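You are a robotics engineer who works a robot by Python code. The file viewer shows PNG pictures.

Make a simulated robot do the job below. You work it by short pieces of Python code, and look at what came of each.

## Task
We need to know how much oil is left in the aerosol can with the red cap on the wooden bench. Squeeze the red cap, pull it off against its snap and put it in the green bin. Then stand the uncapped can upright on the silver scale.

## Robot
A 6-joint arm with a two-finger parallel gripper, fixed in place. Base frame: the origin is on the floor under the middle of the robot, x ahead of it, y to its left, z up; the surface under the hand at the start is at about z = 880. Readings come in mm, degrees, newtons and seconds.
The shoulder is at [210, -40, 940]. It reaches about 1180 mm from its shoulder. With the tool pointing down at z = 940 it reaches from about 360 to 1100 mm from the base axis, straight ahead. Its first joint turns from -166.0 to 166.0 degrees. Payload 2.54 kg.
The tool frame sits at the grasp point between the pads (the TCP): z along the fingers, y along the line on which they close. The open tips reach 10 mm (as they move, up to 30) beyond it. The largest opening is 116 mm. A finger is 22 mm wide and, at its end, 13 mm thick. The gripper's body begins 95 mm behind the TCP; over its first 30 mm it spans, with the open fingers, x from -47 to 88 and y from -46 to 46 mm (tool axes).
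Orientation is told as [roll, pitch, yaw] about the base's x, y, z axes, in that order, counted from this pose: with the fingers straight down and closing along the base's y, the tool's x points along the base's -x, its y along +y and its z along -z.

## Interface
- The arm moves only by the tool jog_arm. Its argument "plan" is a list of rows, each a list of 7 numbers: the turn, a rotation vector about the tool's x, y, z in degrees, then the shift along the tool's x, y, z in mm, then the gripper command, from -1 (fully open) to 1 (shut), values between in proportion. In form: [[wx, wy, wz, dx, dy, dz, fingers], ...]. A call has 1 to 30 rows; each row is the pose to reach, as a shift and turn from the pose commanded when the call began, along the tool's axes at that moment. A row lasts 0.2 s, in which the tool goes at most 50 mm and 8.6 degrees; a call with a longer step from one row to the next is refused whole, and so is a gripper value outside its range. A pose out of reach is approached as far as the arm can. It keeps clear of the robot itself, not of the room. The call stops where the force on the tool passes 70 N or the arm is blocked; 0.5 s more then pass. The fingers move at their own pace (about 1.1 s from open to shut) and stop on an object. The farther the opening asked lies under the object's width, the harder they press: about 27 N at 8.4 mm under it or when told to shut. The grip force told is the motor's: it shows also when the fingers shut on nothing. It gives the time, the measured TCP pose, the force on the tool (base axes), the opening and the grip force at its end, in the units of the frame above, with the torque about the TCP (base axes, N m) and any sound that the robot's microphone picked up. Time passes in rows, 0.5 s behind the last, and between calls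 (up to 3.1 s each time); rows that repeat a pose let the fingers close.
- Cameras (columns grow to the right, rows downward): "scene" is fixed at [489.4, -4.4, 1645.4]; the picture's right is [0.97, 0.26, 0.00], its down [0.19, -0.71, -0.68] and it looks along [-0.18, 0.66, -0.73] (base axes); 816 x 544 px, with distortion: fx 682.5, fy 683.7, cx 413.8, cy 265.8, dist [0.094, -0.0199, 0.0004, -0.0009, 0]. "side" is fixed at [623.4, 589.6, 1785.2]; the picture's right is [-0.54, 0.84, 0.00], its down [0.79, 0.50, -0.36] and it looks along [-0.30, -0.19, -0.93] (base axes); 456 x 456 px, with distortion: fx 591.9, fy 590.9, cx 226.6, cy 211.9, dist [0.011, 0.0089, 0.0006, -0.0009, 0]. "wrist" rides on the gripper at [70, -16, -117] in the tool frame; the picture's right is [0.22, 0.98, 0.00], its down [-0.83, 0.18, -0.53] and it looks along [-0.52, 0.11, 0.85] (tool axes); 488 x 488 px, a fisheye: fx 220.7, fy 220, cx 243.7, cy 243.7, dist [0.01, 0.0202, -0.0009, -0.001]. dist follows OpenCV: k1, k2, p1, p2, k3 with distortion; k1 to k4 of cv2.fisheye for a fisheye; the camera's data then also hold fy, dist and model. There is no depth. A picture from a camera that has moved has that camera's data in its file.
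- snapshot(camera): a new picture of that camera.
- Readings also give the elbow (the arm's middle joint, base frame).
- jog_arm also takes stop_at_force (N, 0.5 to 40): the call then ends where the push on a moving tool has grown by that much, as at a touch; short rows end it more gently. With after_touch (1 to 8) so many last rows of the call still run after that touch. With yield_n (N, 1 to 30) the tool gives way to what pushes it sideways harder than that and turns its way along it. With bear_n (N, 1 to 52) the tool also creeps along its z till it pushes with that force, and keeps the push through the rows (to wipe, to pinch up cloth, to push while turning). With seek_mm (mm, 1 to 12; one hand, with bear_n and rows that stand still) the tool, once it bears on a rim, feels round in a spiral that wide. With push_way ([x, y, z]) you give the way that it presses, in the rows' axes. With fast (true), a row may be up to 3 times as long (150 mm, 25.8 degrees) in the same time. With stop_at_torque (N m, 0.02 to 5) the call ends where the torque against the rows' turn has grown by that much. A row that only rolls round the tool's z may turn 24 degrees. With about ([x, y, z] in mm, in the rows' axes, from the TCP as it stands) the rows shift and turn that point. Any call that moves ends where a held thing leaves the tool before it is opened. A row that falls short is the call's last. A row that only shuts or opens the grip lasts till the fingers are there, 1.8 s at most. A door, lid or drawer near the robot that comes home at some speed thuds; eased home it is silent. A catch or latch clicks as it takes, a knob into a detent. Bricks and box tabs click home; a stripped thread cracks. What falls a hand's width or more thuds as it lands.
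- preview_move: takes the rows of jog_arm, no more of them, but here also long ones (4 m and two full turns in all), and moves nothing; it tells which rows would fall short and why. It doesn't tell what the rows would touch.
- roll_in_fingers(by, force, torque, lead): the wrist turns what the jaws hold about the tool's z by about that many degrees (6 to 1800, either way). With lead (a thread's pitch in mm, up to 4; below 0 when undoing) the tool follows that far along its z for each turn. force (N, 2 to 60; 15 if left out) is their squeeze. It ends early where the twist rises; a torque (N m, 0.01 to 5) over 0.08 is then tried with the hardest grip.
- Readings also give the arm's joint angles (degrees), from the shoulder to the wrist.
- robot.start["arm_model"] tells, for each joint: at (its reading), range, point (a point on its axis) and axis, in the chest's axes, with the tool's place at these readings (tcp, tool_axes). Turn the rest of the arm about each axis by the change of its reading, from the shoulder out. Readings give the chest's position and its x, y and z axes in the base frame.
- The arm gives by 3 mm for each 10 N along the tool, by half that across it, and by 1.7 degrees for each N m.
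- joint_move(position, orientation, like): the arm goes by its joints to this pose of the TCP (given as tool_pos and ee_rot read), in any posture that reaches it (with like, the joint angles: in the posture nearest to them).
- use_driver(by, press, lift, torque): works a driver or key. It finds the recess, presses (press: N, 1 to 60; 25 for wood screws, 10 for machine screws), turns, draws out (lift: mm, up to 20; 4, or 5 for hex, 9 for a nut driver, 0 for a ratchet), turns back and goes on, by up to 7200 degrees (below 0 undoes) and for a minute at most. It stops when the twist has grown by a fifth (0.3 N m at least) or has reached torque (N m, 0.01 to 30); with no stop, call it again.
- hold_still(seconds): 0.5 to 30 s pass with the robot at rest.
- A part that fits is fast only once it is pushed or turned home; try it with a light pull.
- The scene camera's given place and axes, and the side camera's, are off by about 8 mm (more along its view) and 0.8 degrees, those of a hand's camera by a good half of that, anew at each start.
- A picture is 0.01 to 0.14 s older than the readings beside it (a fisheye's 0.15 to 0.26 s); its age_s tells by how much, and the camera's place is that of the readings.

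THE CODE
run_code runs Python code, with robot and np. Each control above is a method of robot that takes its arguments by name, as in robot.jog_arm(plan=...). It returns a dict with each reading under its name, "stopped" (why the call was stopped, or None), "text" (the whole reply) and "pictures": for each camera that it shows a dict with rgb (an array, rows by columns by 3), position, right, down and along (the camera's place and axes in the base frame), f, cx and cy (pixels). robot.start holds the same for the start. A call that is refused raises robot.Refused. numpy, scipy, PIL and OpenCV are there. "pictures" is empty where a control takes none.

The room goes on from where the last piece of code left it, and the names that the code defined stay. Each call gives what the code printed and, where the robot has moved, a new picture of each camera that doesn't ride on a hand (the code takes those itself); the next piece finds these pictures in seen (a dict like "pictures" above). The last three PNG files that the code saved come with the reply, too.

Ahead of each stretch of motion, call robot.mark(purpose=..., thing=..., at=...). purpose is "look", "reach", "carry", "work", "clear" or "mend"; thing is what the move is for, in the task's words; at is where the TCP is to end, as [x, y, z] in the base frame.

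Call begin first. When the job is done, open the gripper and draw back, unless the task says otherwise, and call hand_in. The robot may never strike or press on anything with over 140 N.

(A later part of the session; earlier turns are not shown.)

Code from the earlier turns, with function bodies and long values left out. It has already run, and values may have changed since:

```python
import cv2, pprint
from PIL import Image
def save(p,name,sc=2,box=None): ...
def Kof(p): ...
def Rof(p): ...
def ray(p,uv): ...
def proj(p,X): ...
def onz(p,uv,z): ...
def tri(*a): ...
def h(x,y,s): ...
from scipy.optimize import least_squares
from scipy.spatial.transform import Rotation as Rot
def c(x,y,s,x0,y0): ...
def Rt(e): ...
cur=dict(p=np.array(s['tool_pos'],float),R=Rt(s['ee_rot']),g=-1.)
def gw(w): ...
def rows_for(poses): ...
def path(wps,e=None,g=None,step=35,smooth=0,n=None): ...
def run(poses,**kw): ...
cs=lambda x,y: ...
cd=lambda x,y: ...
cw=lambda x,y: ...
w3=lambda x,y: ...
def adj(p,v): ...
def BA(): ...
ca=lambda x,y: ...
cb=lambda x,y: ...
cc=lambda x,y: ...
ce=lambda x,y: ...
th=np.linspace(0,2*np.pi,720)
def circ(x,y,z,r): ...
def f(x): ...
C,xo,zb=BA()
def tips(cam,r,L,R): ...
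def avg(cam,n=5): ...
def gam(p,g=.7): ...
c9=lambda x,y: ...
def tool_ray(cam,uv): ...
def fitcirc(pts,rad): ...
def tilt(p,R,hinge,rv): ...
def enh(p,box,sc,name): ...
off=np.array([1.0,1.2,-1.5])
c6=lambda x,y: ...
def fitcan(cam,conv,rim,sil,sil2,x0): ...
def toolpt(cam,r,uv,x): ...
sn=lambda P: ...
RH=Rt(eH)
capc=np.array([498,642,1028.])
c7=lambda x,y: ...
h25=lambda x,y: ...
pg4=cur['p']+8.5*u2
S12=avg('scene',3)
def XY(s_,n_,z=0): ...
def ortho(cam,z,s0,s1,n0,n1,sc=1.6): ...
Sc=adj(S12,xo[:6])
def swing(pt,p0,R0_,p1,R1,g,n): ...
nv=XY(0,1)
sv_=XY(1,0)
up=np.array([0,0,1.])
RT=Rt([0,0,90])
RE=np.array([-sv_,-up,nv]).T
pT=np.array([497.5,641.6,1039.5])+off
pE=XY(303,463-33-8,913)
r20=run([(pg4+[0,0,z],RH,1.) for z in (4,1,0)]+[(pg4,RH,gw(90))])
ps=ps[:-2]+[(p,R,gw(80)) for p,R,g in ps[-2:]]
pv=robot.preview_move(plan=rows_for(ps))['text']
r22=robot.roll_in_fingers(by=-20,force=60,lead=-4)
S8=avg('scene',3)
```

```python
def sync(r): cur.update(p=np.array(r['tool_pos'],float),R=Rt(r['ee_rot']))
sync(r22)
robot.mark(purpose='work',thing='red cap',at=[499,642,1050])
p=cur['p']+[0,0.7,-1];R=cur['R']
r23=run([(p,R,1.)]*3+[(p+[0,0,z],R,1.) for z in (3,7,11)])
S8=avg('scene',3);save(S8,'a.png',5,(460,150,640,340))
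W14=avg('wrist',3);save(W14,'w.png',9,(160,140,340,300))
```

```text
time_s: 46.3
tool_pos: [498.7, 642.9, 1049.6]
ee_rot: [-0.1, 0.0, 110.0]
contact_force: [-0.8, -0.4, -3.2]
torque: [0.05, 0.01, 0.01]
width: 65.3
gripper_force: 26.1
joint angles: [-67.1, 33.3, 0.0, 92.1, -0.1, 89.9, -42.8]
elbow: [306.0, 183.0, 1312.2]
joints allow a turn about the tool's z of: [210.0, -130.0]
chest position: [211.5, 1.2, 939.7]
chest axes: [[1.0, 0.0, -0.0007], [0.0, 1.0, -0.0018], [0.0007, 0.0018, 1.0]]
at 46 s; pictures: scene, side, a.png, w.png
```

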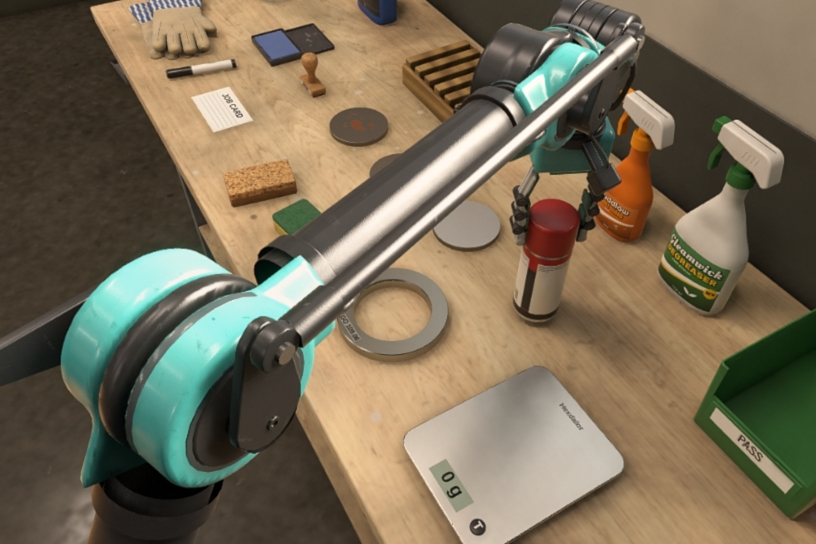

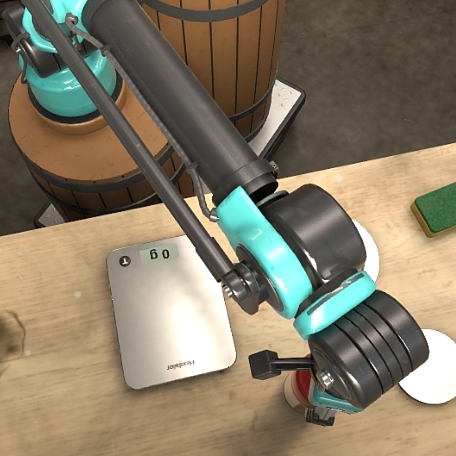

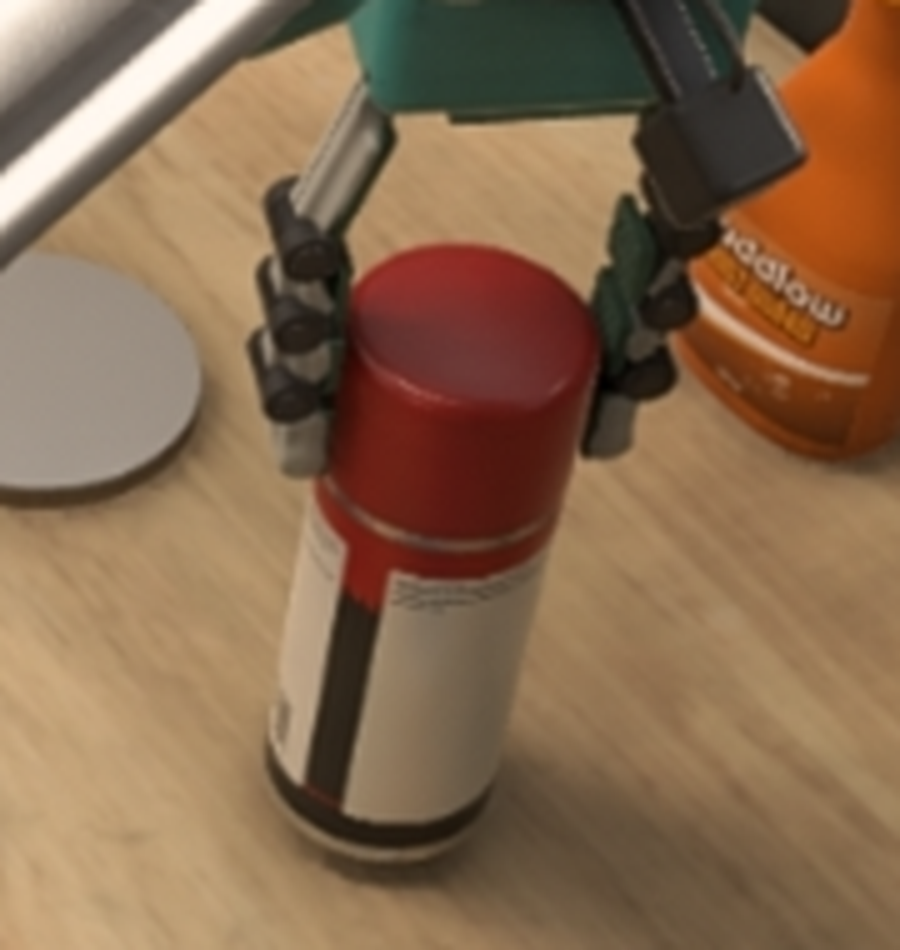

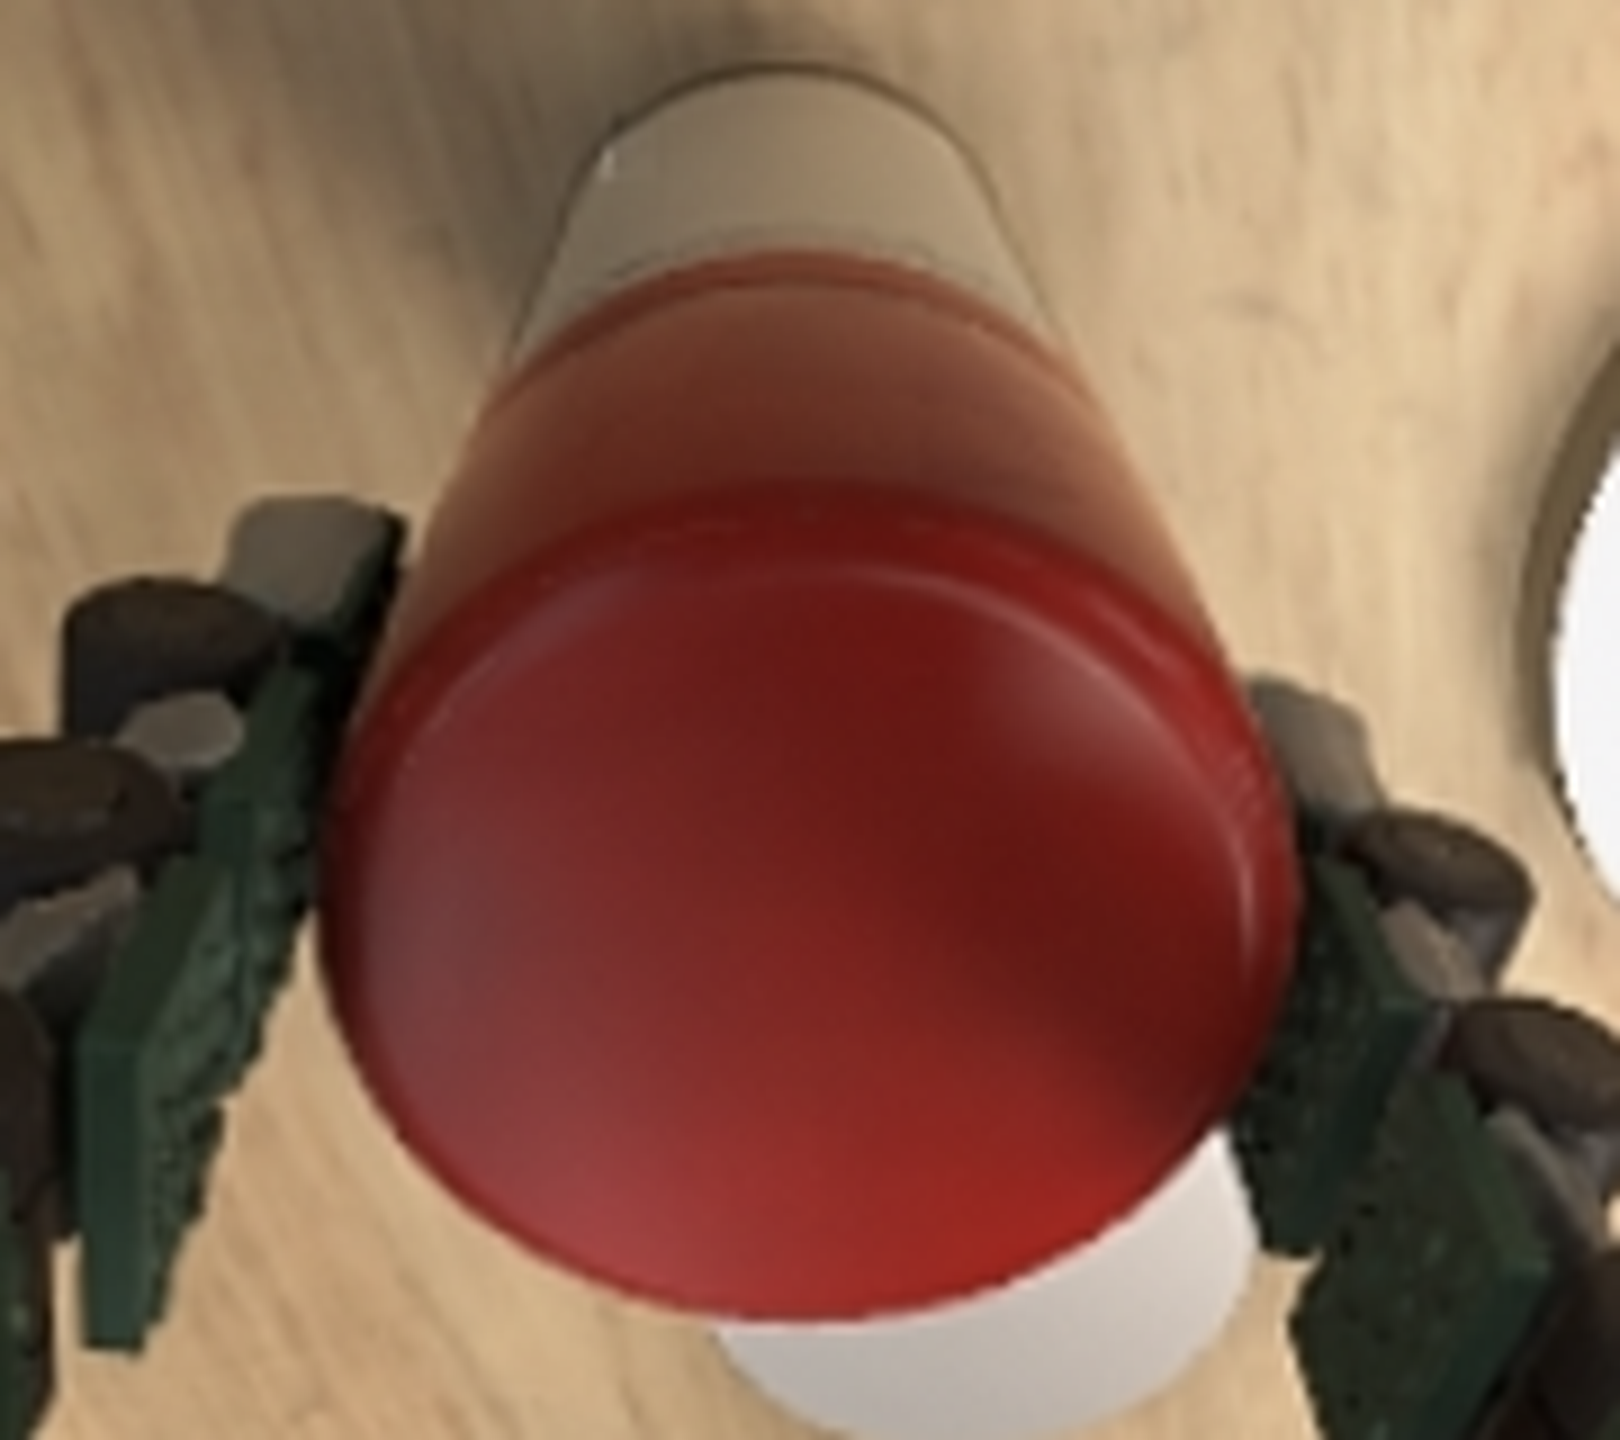

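```python
Lf=161.
f0=cur['p']+cur['R'][:,2]*Lf;Rs=cur['R'].copy()
rv=Rot.from_matrix(RE@Rs.T).as_rotvec()
f1=XY(303,418+Lf,0)
ss=lambda t:(lambda x:x*x*(3-2*x))(np.clip(t,0,1))
def trap(t,a=.2):
    t=np.clip(t,0,1);v=1/(1-a)
    return v*t*t/(2*a) if t<a else (1-v*(1-t)**2/(2*a) if t>1-a else v*(t-a/2))
N=23;ps=[]
for i in range(1,N+1):
    a=trap((i-1)/12,.3);b=trap((i-7)/16);R=Rot.from_rotvec(rv*b).as_matrix()@Rs
    st=np.hypot(R[0,2],R[1,2]);clr=(f0[2]-879)+(38-(f0[2]-879))*ss(i/3)-16*ss((i-15)/8)
    f=f0+(f1-f0)*a;f[2]=879+clr+33*st
    ps.append((f-R[:,2]*Lf,R,1.))
print(ps[-1][0],np.linalg.norm(np.diff([p[0] for p in ps],axis=0),axis=1).max())
pv=robot.preview_move(plan=rows_for(ps))['text'];print(pv)
if pv.startswith('every'):
    robot.mark(purpose='carry',thing='aerosol can',at=ps[-1][0].round(1).tolist())
    r24=run(ps)
    W15=avg('wrist',3);save(W15,'w.png',2.5)
    D15=avg('side',3);save(D15,'a.png',5,(280,60,456,280))
    S15=avg('scene',3);save(S15,'b.png',5,(160,190,400,370))
```

```text
[ 81.31727984 509.82398924 934.        ] 48.39685414531553
every row is in reach
time_s: 51.2
tool_pos: [80.4, 509.2, 934.8]
ee_rot: [-89.0, -0.2, 135.1]
contact_force: [0.1, 0.0, -2.7]
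torque: [-0.14, 0.16, 0.0]
width: 66.1
gripper_force: 26.3
joint angles: [-129.0, 33.4, 0.0, 159.6, -89.0, 83.9, 0.2]
elbow: [57.9, 149.8, 1313.2]
joints allow a turn about the tool's z of: [170.0, -170.0]
chest position: [211.0, 0.6, 939.9]
chest axes: [[1.0, 0.0, -0.0002], [0.0, 1.0, -0.0012], [0.0002, 0.0012, 1.0]]
at 51 s; pictures: scene, side, w.png, a.png, b.png
```

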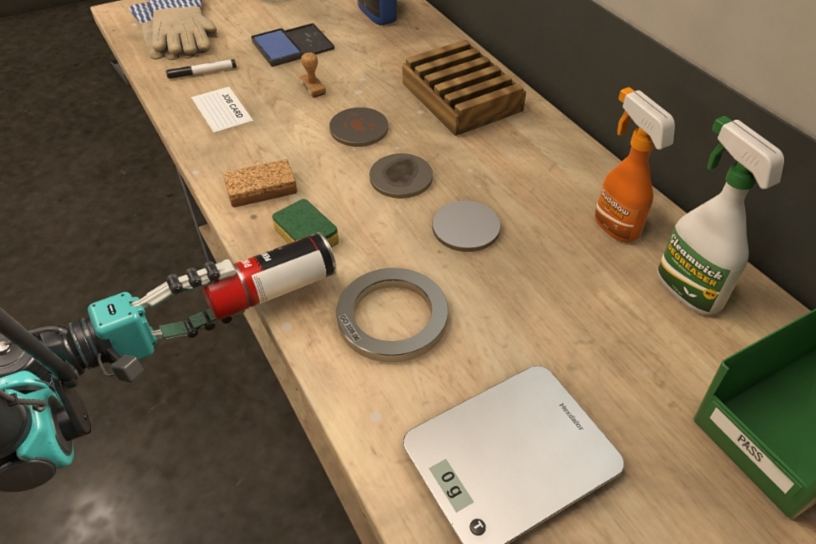

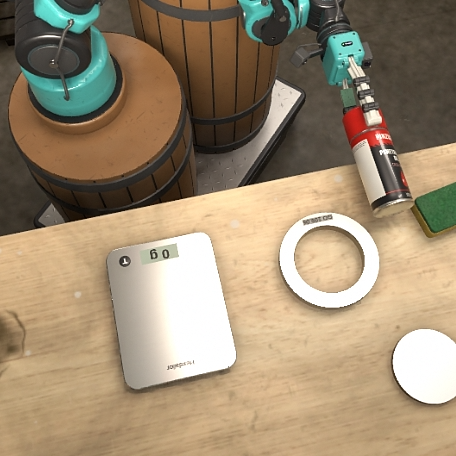

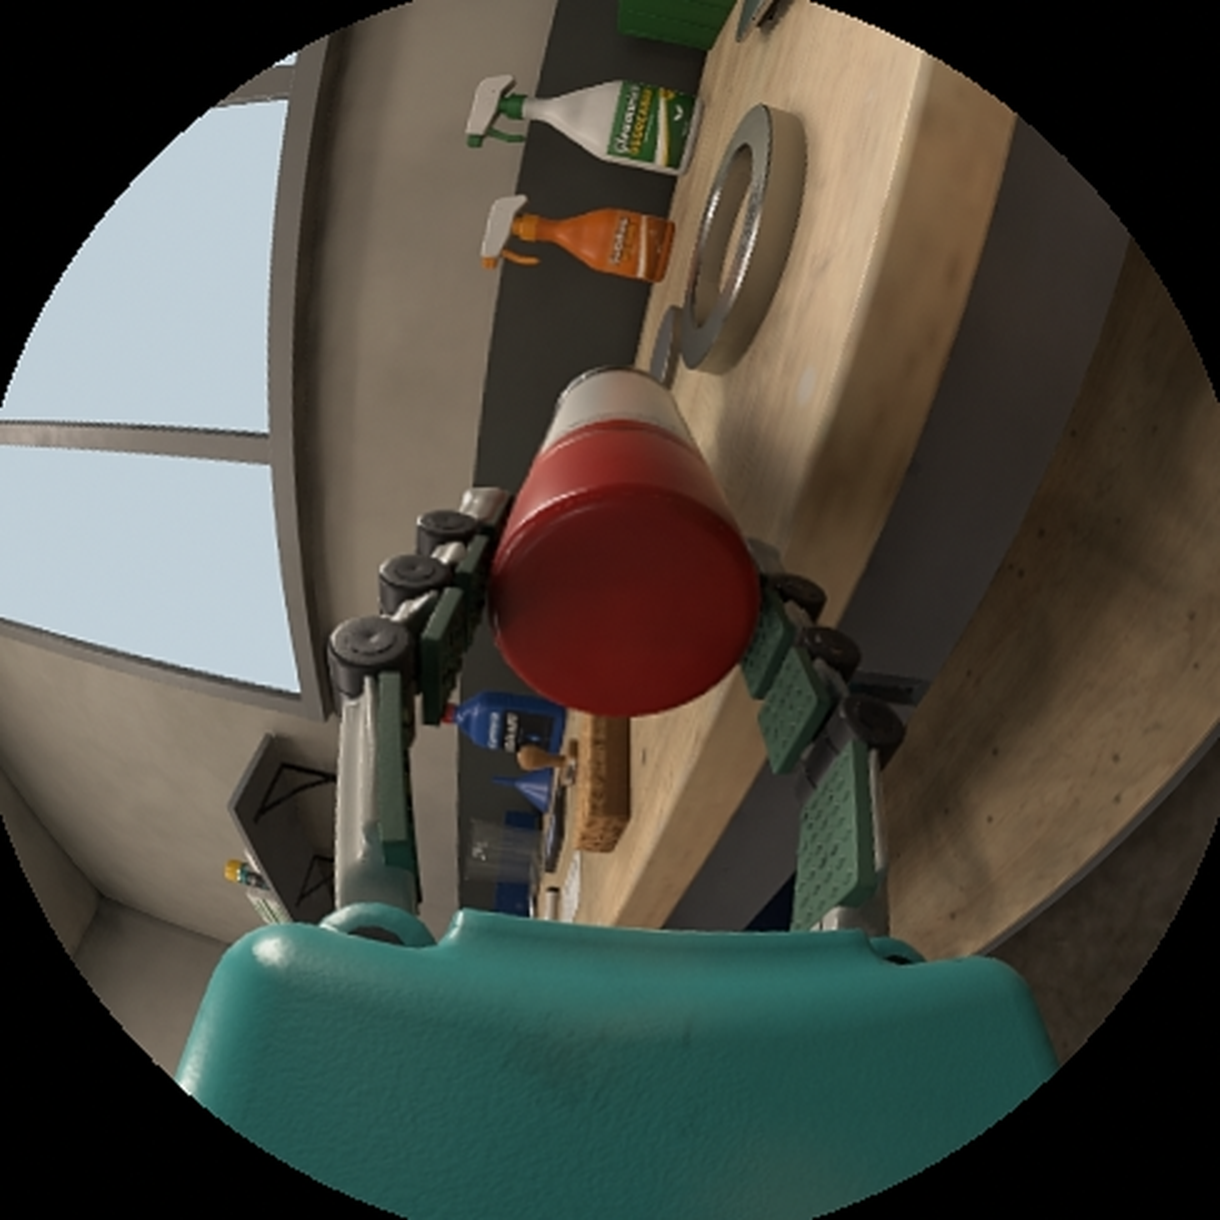

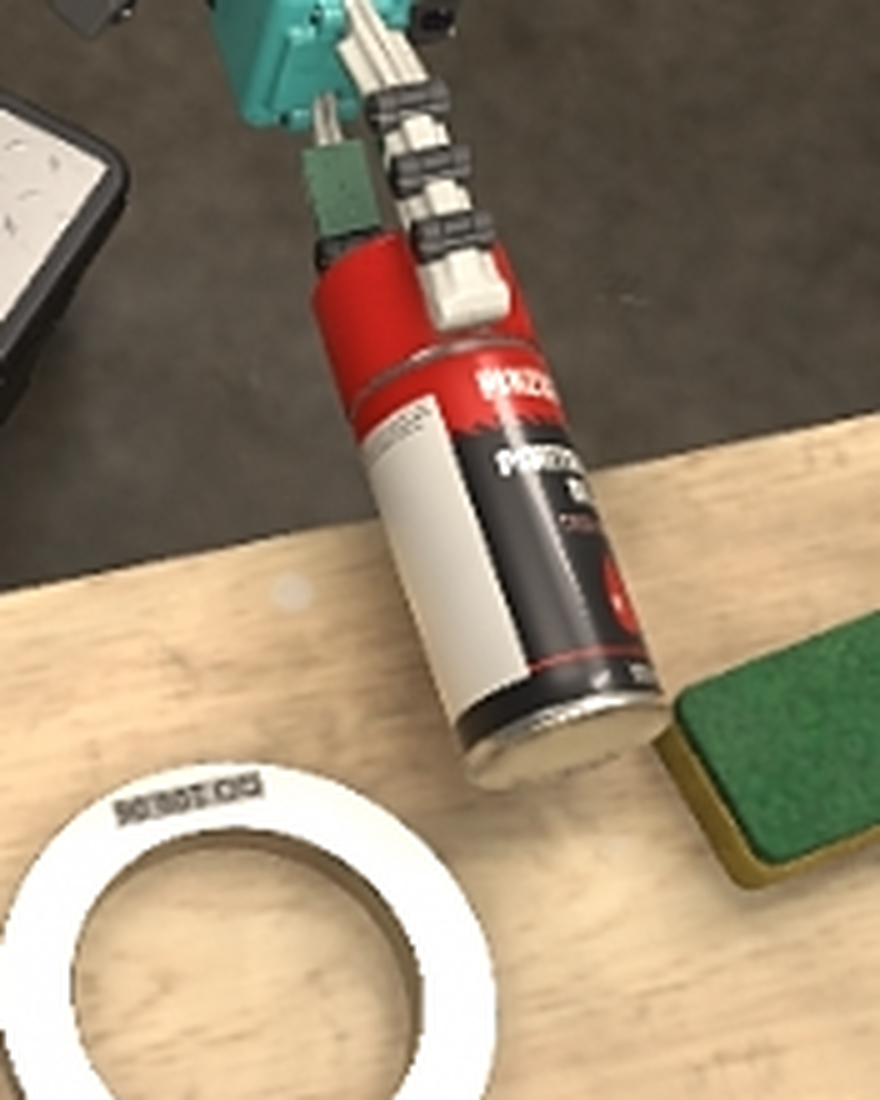

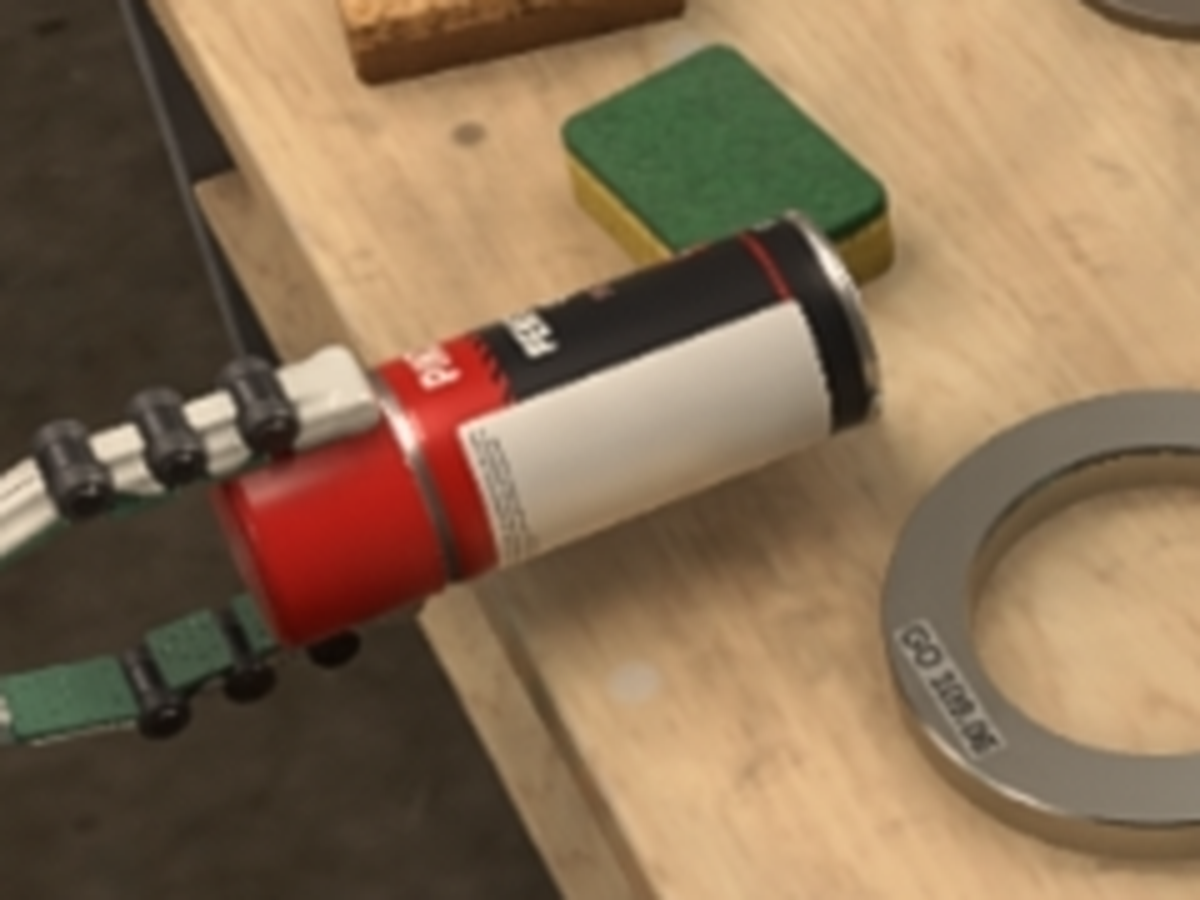

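```python
Sc=adj(S15,xo[:6]);Dc=adj(D15,xo[6:12]);cS=lambda x,y:c(x,y,5,160,190);cD=lambda x,y:c(x,y,5,280,60)
for p in[(565,700),(660,890),(270,215),(170,30)]: print('edge S',sn(onz(Sc,cS(*p),zb)))
for p in[(5,593),(370,520),(600,472),(875,410)]: print('edge D',sn(onz(Dc,cD(*p),zb)))
def vcirc(s_,n_,z,r): return XY(s_,n_,z)+r*np.outer(np.cos(th),sv_)+r*np.outer(np.sin(th),up)
def fitv(ds,x0,r=32.8):
    def g(x):
        out=[]
        for cam,pts in ds:
            uu=proj(cam,vcirc(*x,r)).astype(np.float32);out+=[cv2.pointPolygonTest(uu,(float(p[0]),float(p[1])),True) for p in pts]
        return out+[(x[0]-x0[0])/4,(x[2]-x0[2])/4]
    o=least_squares(g,x0,diff_step=1e-4);print(o.x.round(1),o.fun.round(1))
fitv([(Sc,[cS(*p) for p in[(375,390),(400,445),(425,500),(440,545),(446,580)]]),(Dc,[cD(*p) for p in[(350,402),(380,372),(420,350),(470,335),(525,337)]])],[303,450,934])
fitv([(Sc,[cS(*p) for p in[(800,212),(835,245),(865,305),(880,360),(880,410)]]),(Dc,[cD(*p) for p in[(470,775),(500,790),(560,782),(620,757),(668,720)]])],[303,580,931])
Wc=adj(W15,xo[12:18])
for p in[(922,55),(880,240),(820,430),(690,780),(625,910)]: print('edge W',sn(onz(Wc,h25(*p),zb)))
print('spot1',sn(onz(Wc,h25(807,387),zb)),sn(np.array([165.5,519.4])),sn(r24['tool_pos']))
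```

```text
edge S [254.  465.3]
edge S [181.9 463.6]
edge S [480.4 456.9]
edge S [580.9 457.1]
edge D [155.4 463.6]
edge D [284.5 463.8]
edge D [367.4 463.1]
edge D [468.4 460.7]
[299.9 450.2 940.1] [ 0.2  1.3  1.7  0.4 -2.3  0.3 -0.2 -0.6 -0.8 -0.7 -0.8  1.5]
[304.  576.2 931.8] [ 0.8 -0.5 -0.7 -0.2  0.7  0.9  0.  -0.3  0.4  0.8  0.3  0.2]
edge W [127.7 470.1]
edge W [194.5 466.6]
edge W [258.4 467.1]
edge W [413.5 456.8]
edge W [543.4 455.2]
spot1 [248.1 488.8] [250.2 484.3] [303.2 416.9]
at 51 s; pictures: none, as the robot has not moved
```

```python
ax=np.cross(nv,up)
RE2=Rot.from_rotvec(ax*1.5,degrees=True).as_matrix()@RE;print(RE2[:,2])
robot.mark(purpose='work',thing='aerosol can',at=XY(303,427,911).round(1).tolist())
r25=run([(XY(303,n_,z),RE2,1.) for n_,z in((422,927),(426,919),(427,914),(427,911),(427,909),(427,907.5))])
def look():
    global S15,D15,W15
    W15=avg('wrist',2);save(W15,'w.png',4,(130,90,400,340))
    D15=avg('side',2);save(D15,'a.png',4,(280,60,456,280))
    S15=avg('scene',2);save(S15,'b.png',5,(140,200,380,380))
look();print(sn(r25['tool_pos']),sn(r25['contact_force']))
```

```text
[0.70686447 0.70686447 0.02617695]
time_s: 52.9
tool_pos: [85.3, 515.8, 911.4]
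ee_rot: [-91.8, -0.1, 135.2]
contact_force: [-2.2, 1.8, 8.1]
torque: [0.08, -0.08, 0.01]
width: 66.1
gripper_force: 26.7
joint angles: [-127.9, 39.1, 0.0, 165.0, -92.0, 82.7, 0.3]
elbow: [37.8, 182.4, 1283.7]
joints allow a turn about the tool's z of: [170.0, -170.0]
chest position: [210.1, 0.2, 939.4]
chest axes: [[1.0, 0.0, -0.0001], [0.0, 1.0, -0.0009], [0.0001, 0.0009, 1.0]]
[304.4 425. ] [ 2.8 -0.3]
at 53 s; pictures: scene, side, w.png, a.png, b.png
```

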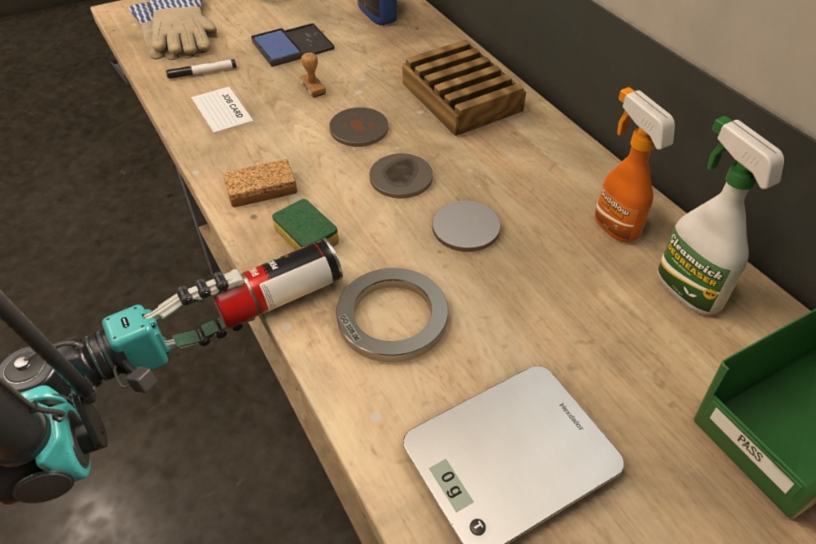

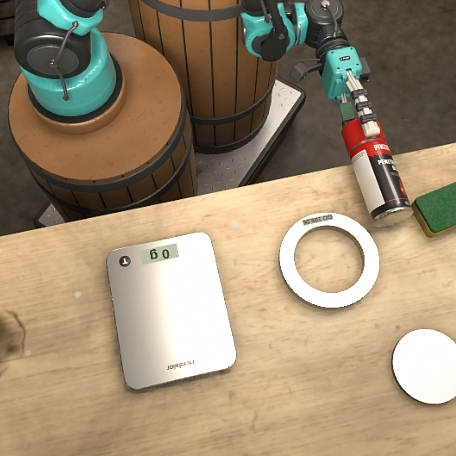

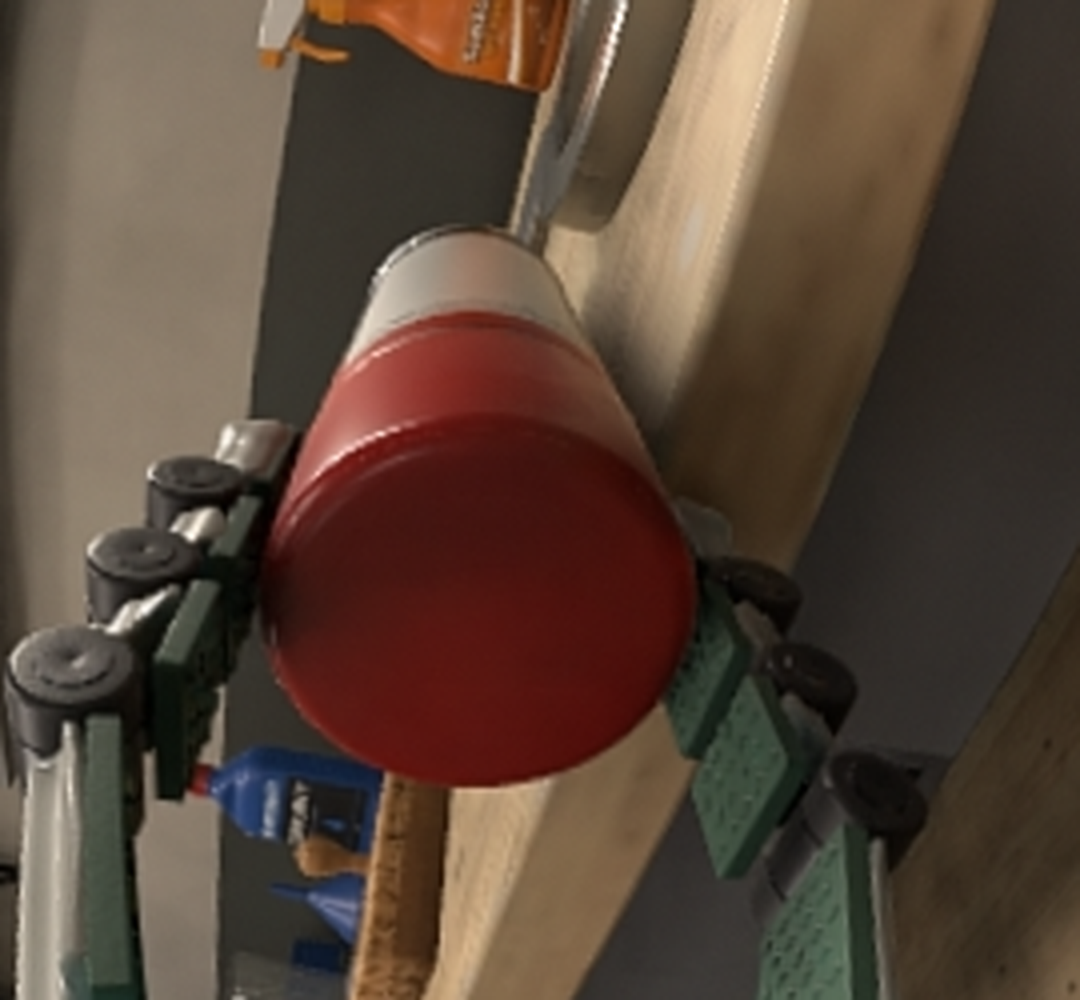

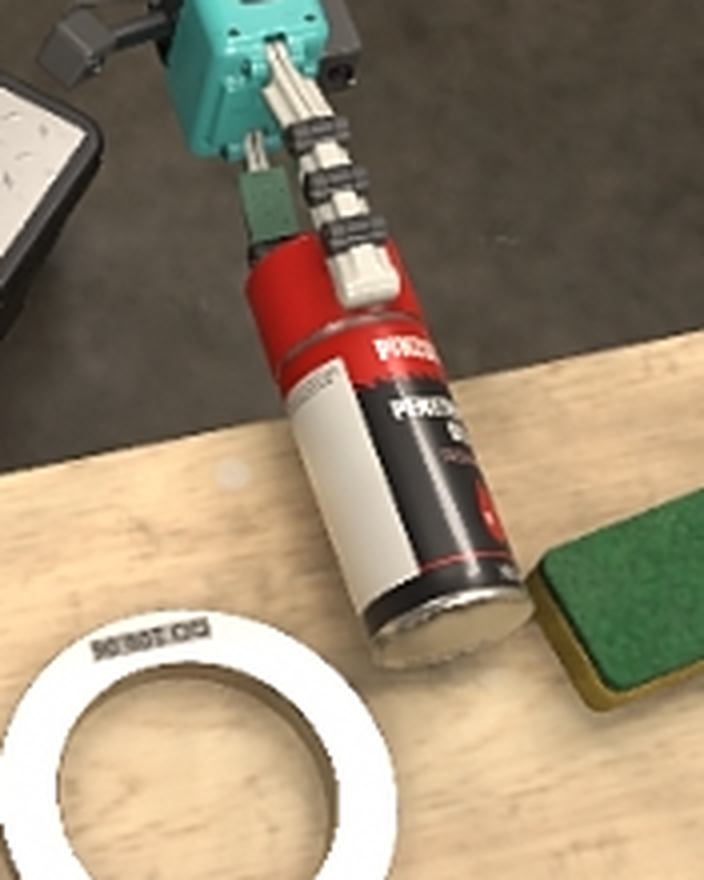

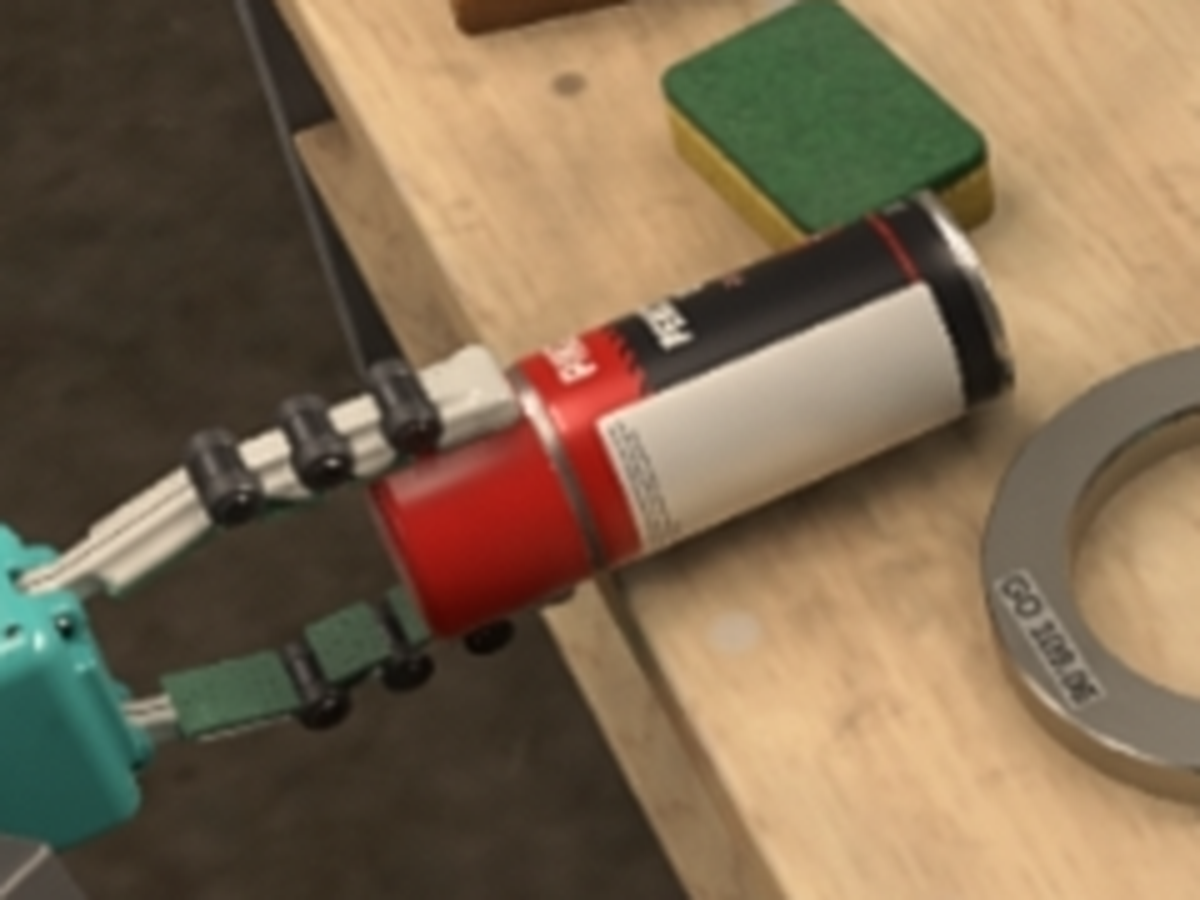

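```python
robot.mark(purpose='work',thing='red cap',at=XY(304,416,911).round(1).tolist())
r26=run([(XY(304,n_,z),RE2,1.) for n_,z in((425.5,905.5),(423.5,904),(421,903.5),(418.5,903.5),(416,903.5),(414,903.5))])
look();print(sn(r26['tool_pos']),sn(r26['contact_force']))
```

```text
time_s: 54.4
tool_pos: [76.2, 508.8, 905.1]
ee_rot: [-91.6, -0.1, 135.2]
contact_force: [0.4, -0.4, -0.7]
torque: [0.0, 0.02, 0.03]
width: 66.1
gripper_force: 26.0
joint angles: [-129.4, 39.8, 0.0, 165.5, -91.7, 84.2, 0.3]
elbow: [30.3, 180.5, 1280.8]
joints allow a turn about the tool's z of: [170.0, -170.0]
chest position: [210.2, 0.4, 939.4]
chest axes: [[1.0, 0.0, -0.0002], [0.0, 1.0, -0.0011], [0.0002, 0.0011, 1.0]]
heard: pop
[305.9 413.7] [-0.6  0. ]
at 54 s; pictures: scene, side, w.png, a.png, b.png
```

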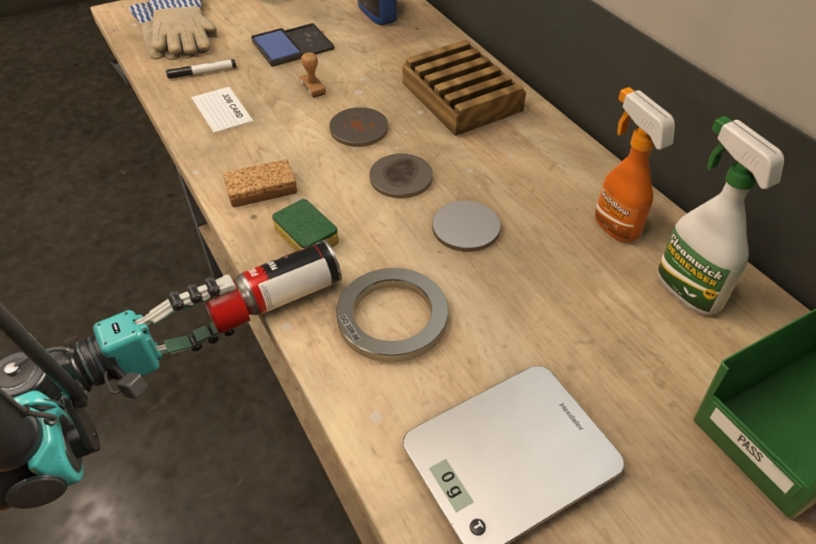

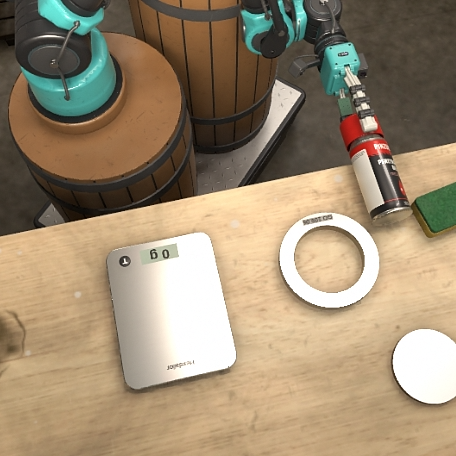

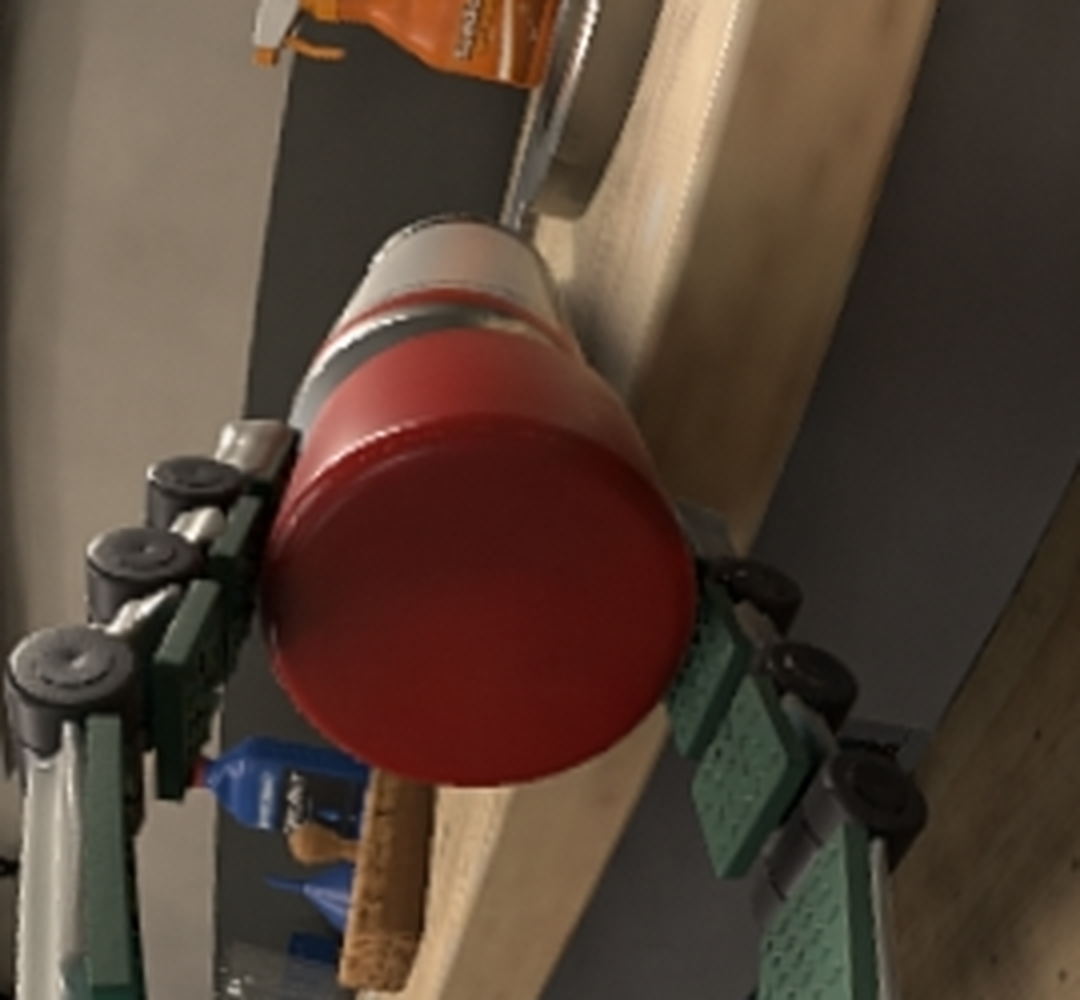

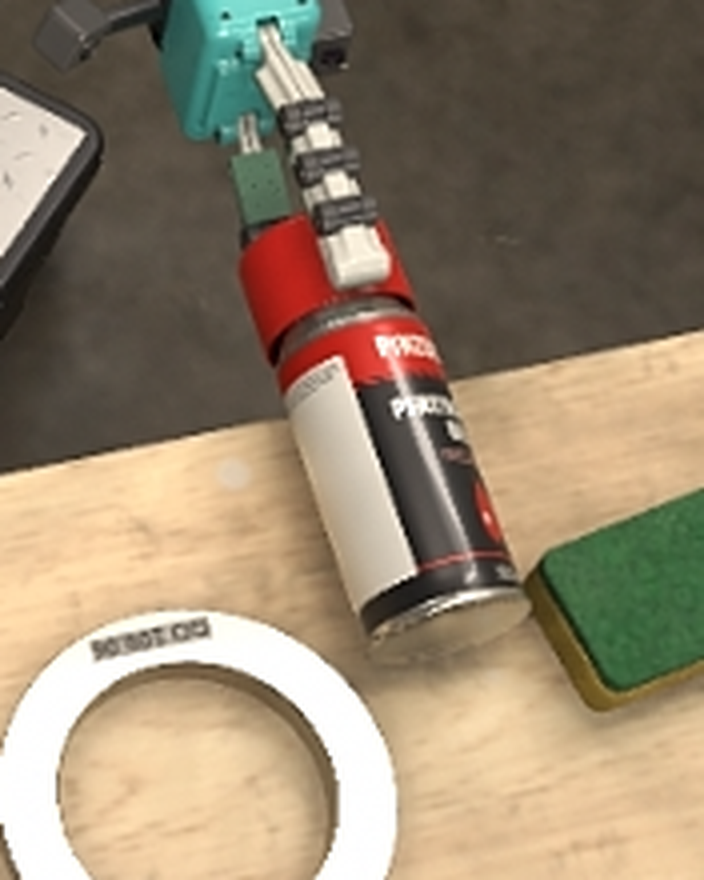

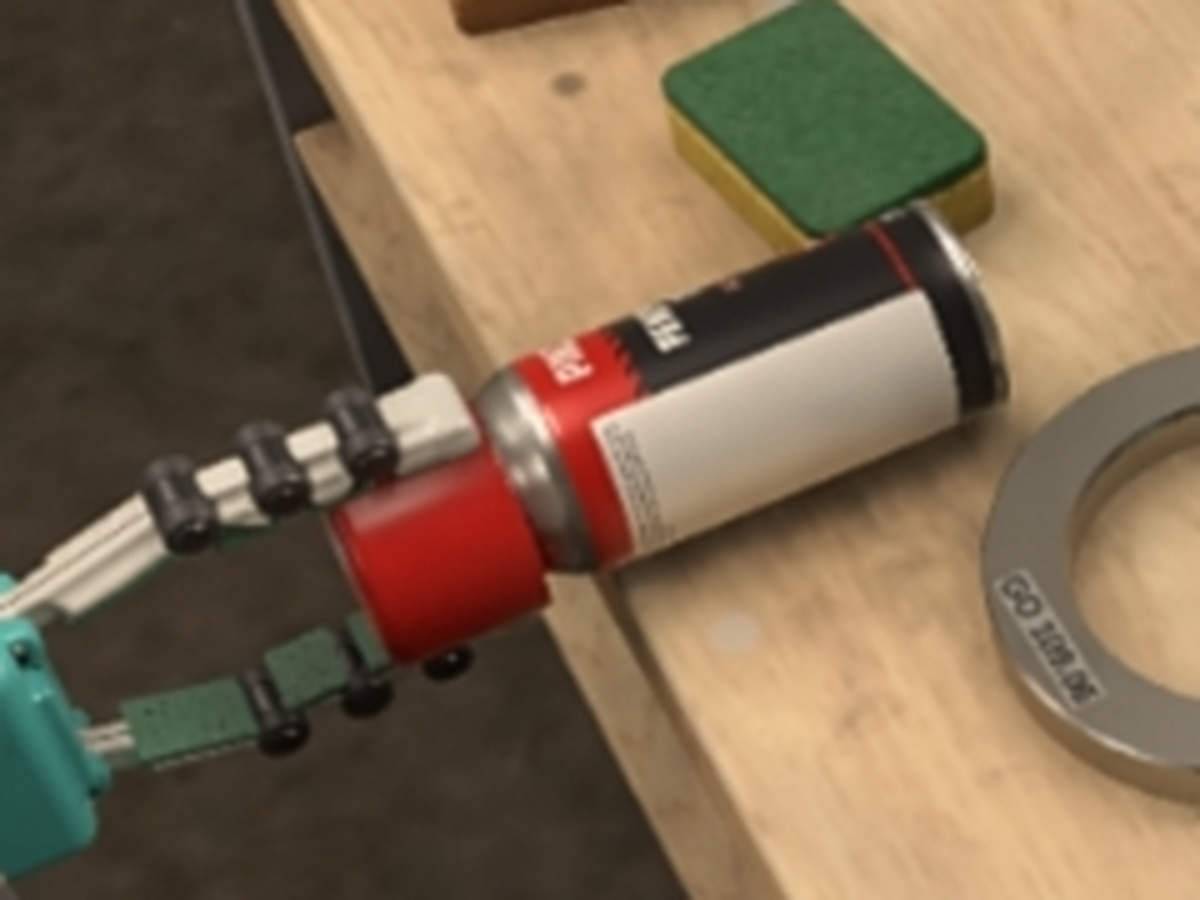

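```python
robot.mark(purpose='work',thing='red cap',at=XY(304,370,915).round(1).tolist())
psA=[(XY(303.5,n_,z),RE2,1.) for n_,z in((407,907),(394,910),(379,910),(369,914))]
sv=dict(cur);cur['p']=psA[-1][0]
pp=path([XY(303,366,1040),XY(120,560,1090),XY(-207,760,1030),XY(-207,850,1005)],smooth=3,n=26)
cur.update(sv)
psB=[]
for i,(p,_,g) in enumerate(pp):
    t=(i+1)/26
    psB.append((p,Rt([-91.5*(1-trap((t-.05)/.85)),0,135*(1-trap((t-.15)/.85,.15))]),1.))
Rr=[RE2]+[q[1] for q in psB]
print(max(np.degrees(Rot.from_matrix(a.T@b).magnitude()) for a,b in zip(Rr[:-1],Rr[1:])),np.linalg.norm(np.diff([q[0] for q in psB],axis=0),axis=1).max())
for q in psB[::3]:
    wv=q[0]-247*q[1][:,2];print(sn(q[0]),round(q[0][2]),'wrist',wv.round(),round(np.linalg.norm(wv[:2]-[210,-40])))
print(robot.preview_move(plan=rows_for(psA+psB))['text'])
print(robot.preview_move(plan=rows_for(psB[::2]+[(XY(-207,950,1000),Rt([0,0,0]),1),(XY(-207,950,912),Rt([0,0,0]),1)]))['text'])
```

```text
8.854152293562839 41.124696190161615
[303.5 368.9] 918 wrist [-128.  301.  911.] 480
[303.3 367.6] 972 wrist [-129.  300.  983.] 480
[254.5 417.6] 1049 wrist [ -80.  341. 1119.] 478
[170.2 503.7] 1073 wrist [  32.  429. 1204.] 502
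[ 74.6 581.4] 1075 wrist [ 194.  488. 1258.] 529
[-27.1 650. ] 1063 wrist [ 382.  496. 1283.] 563
[-129.1  716.5] 1043 wrist [ 568.  453. 1285.] 609
[-205.2  794.9] 1020 wrist [ 706.  422. 1267.] 677
[-207.   846.5] 1006 wrist [ 745.  452. 1253.] 727
every row is in reach
every row is in reach
at 54 s; pictures: scene, side
```

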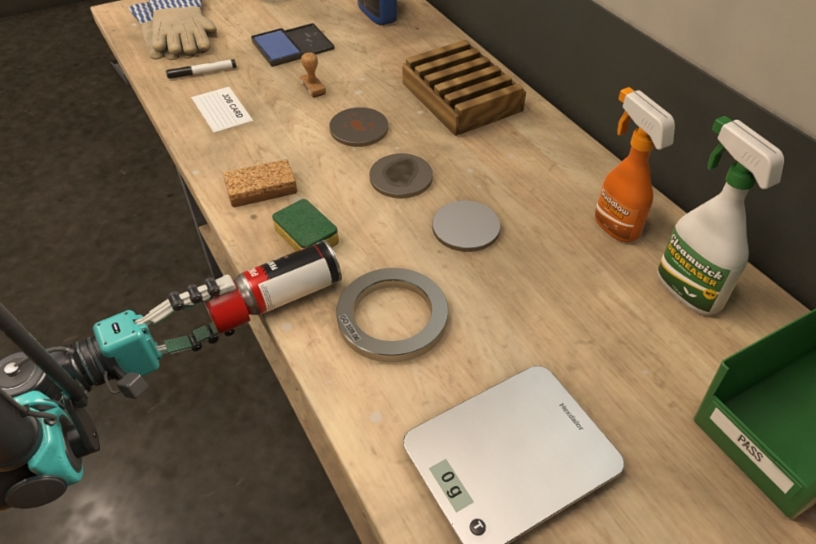

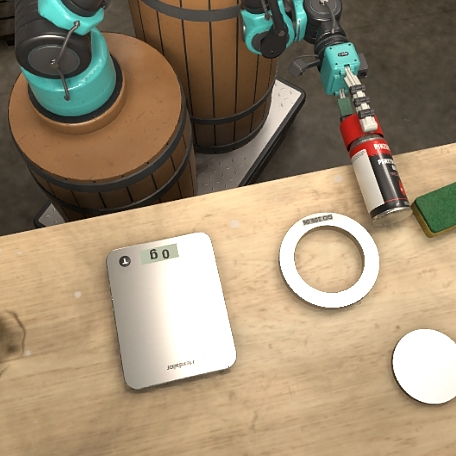

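```python
psB=[(p,Rt([-91.5*(1-trap(((i+1)/26-.05)/.88)),0,135*(1-trap(((i+1)/26-.08)/.92,.15))]),1.) for i,(p,_,g) in enumerate(pp)]
robot.mark(purpose='carry',thing='red cap',at=XY(-207,850,1005).round(1).tolist())
r27=run(psA+psB)
W16=avg('wrist',3);save(W16,'w.png',3)
S16=avg('scene',3);save(S16,'b.png',5,(180,200,400,380))
```

```text
time_s: 61.3
tool_pos: [745.7, 457.7, 1004.5]
ee_rot: [0.0, 0.1, 0.1]
contact_force: [0.0, 0.5, 0.4]
torque: [-0.03, -0.01, -0.01]
width: 66.1
gripper_force: 27.0
joint angles: [-42.8, 32.6, 0.0, 99.3, 0.1, 90.0, 42.7]
elbow: [386.4, 126.8, 1316.5]
joints allow a turn about the tool's z of: [130.0, -210.0]
chest position: [211.4, 1.9, 939.4]
chest axes: [[1.0, 0.0, -0.0009], [0.0, 1.0, -0.0011], [0.0009, 0.0011, 1.0]]
at 61 s; pictures: scene, side, w.png, b.png
```

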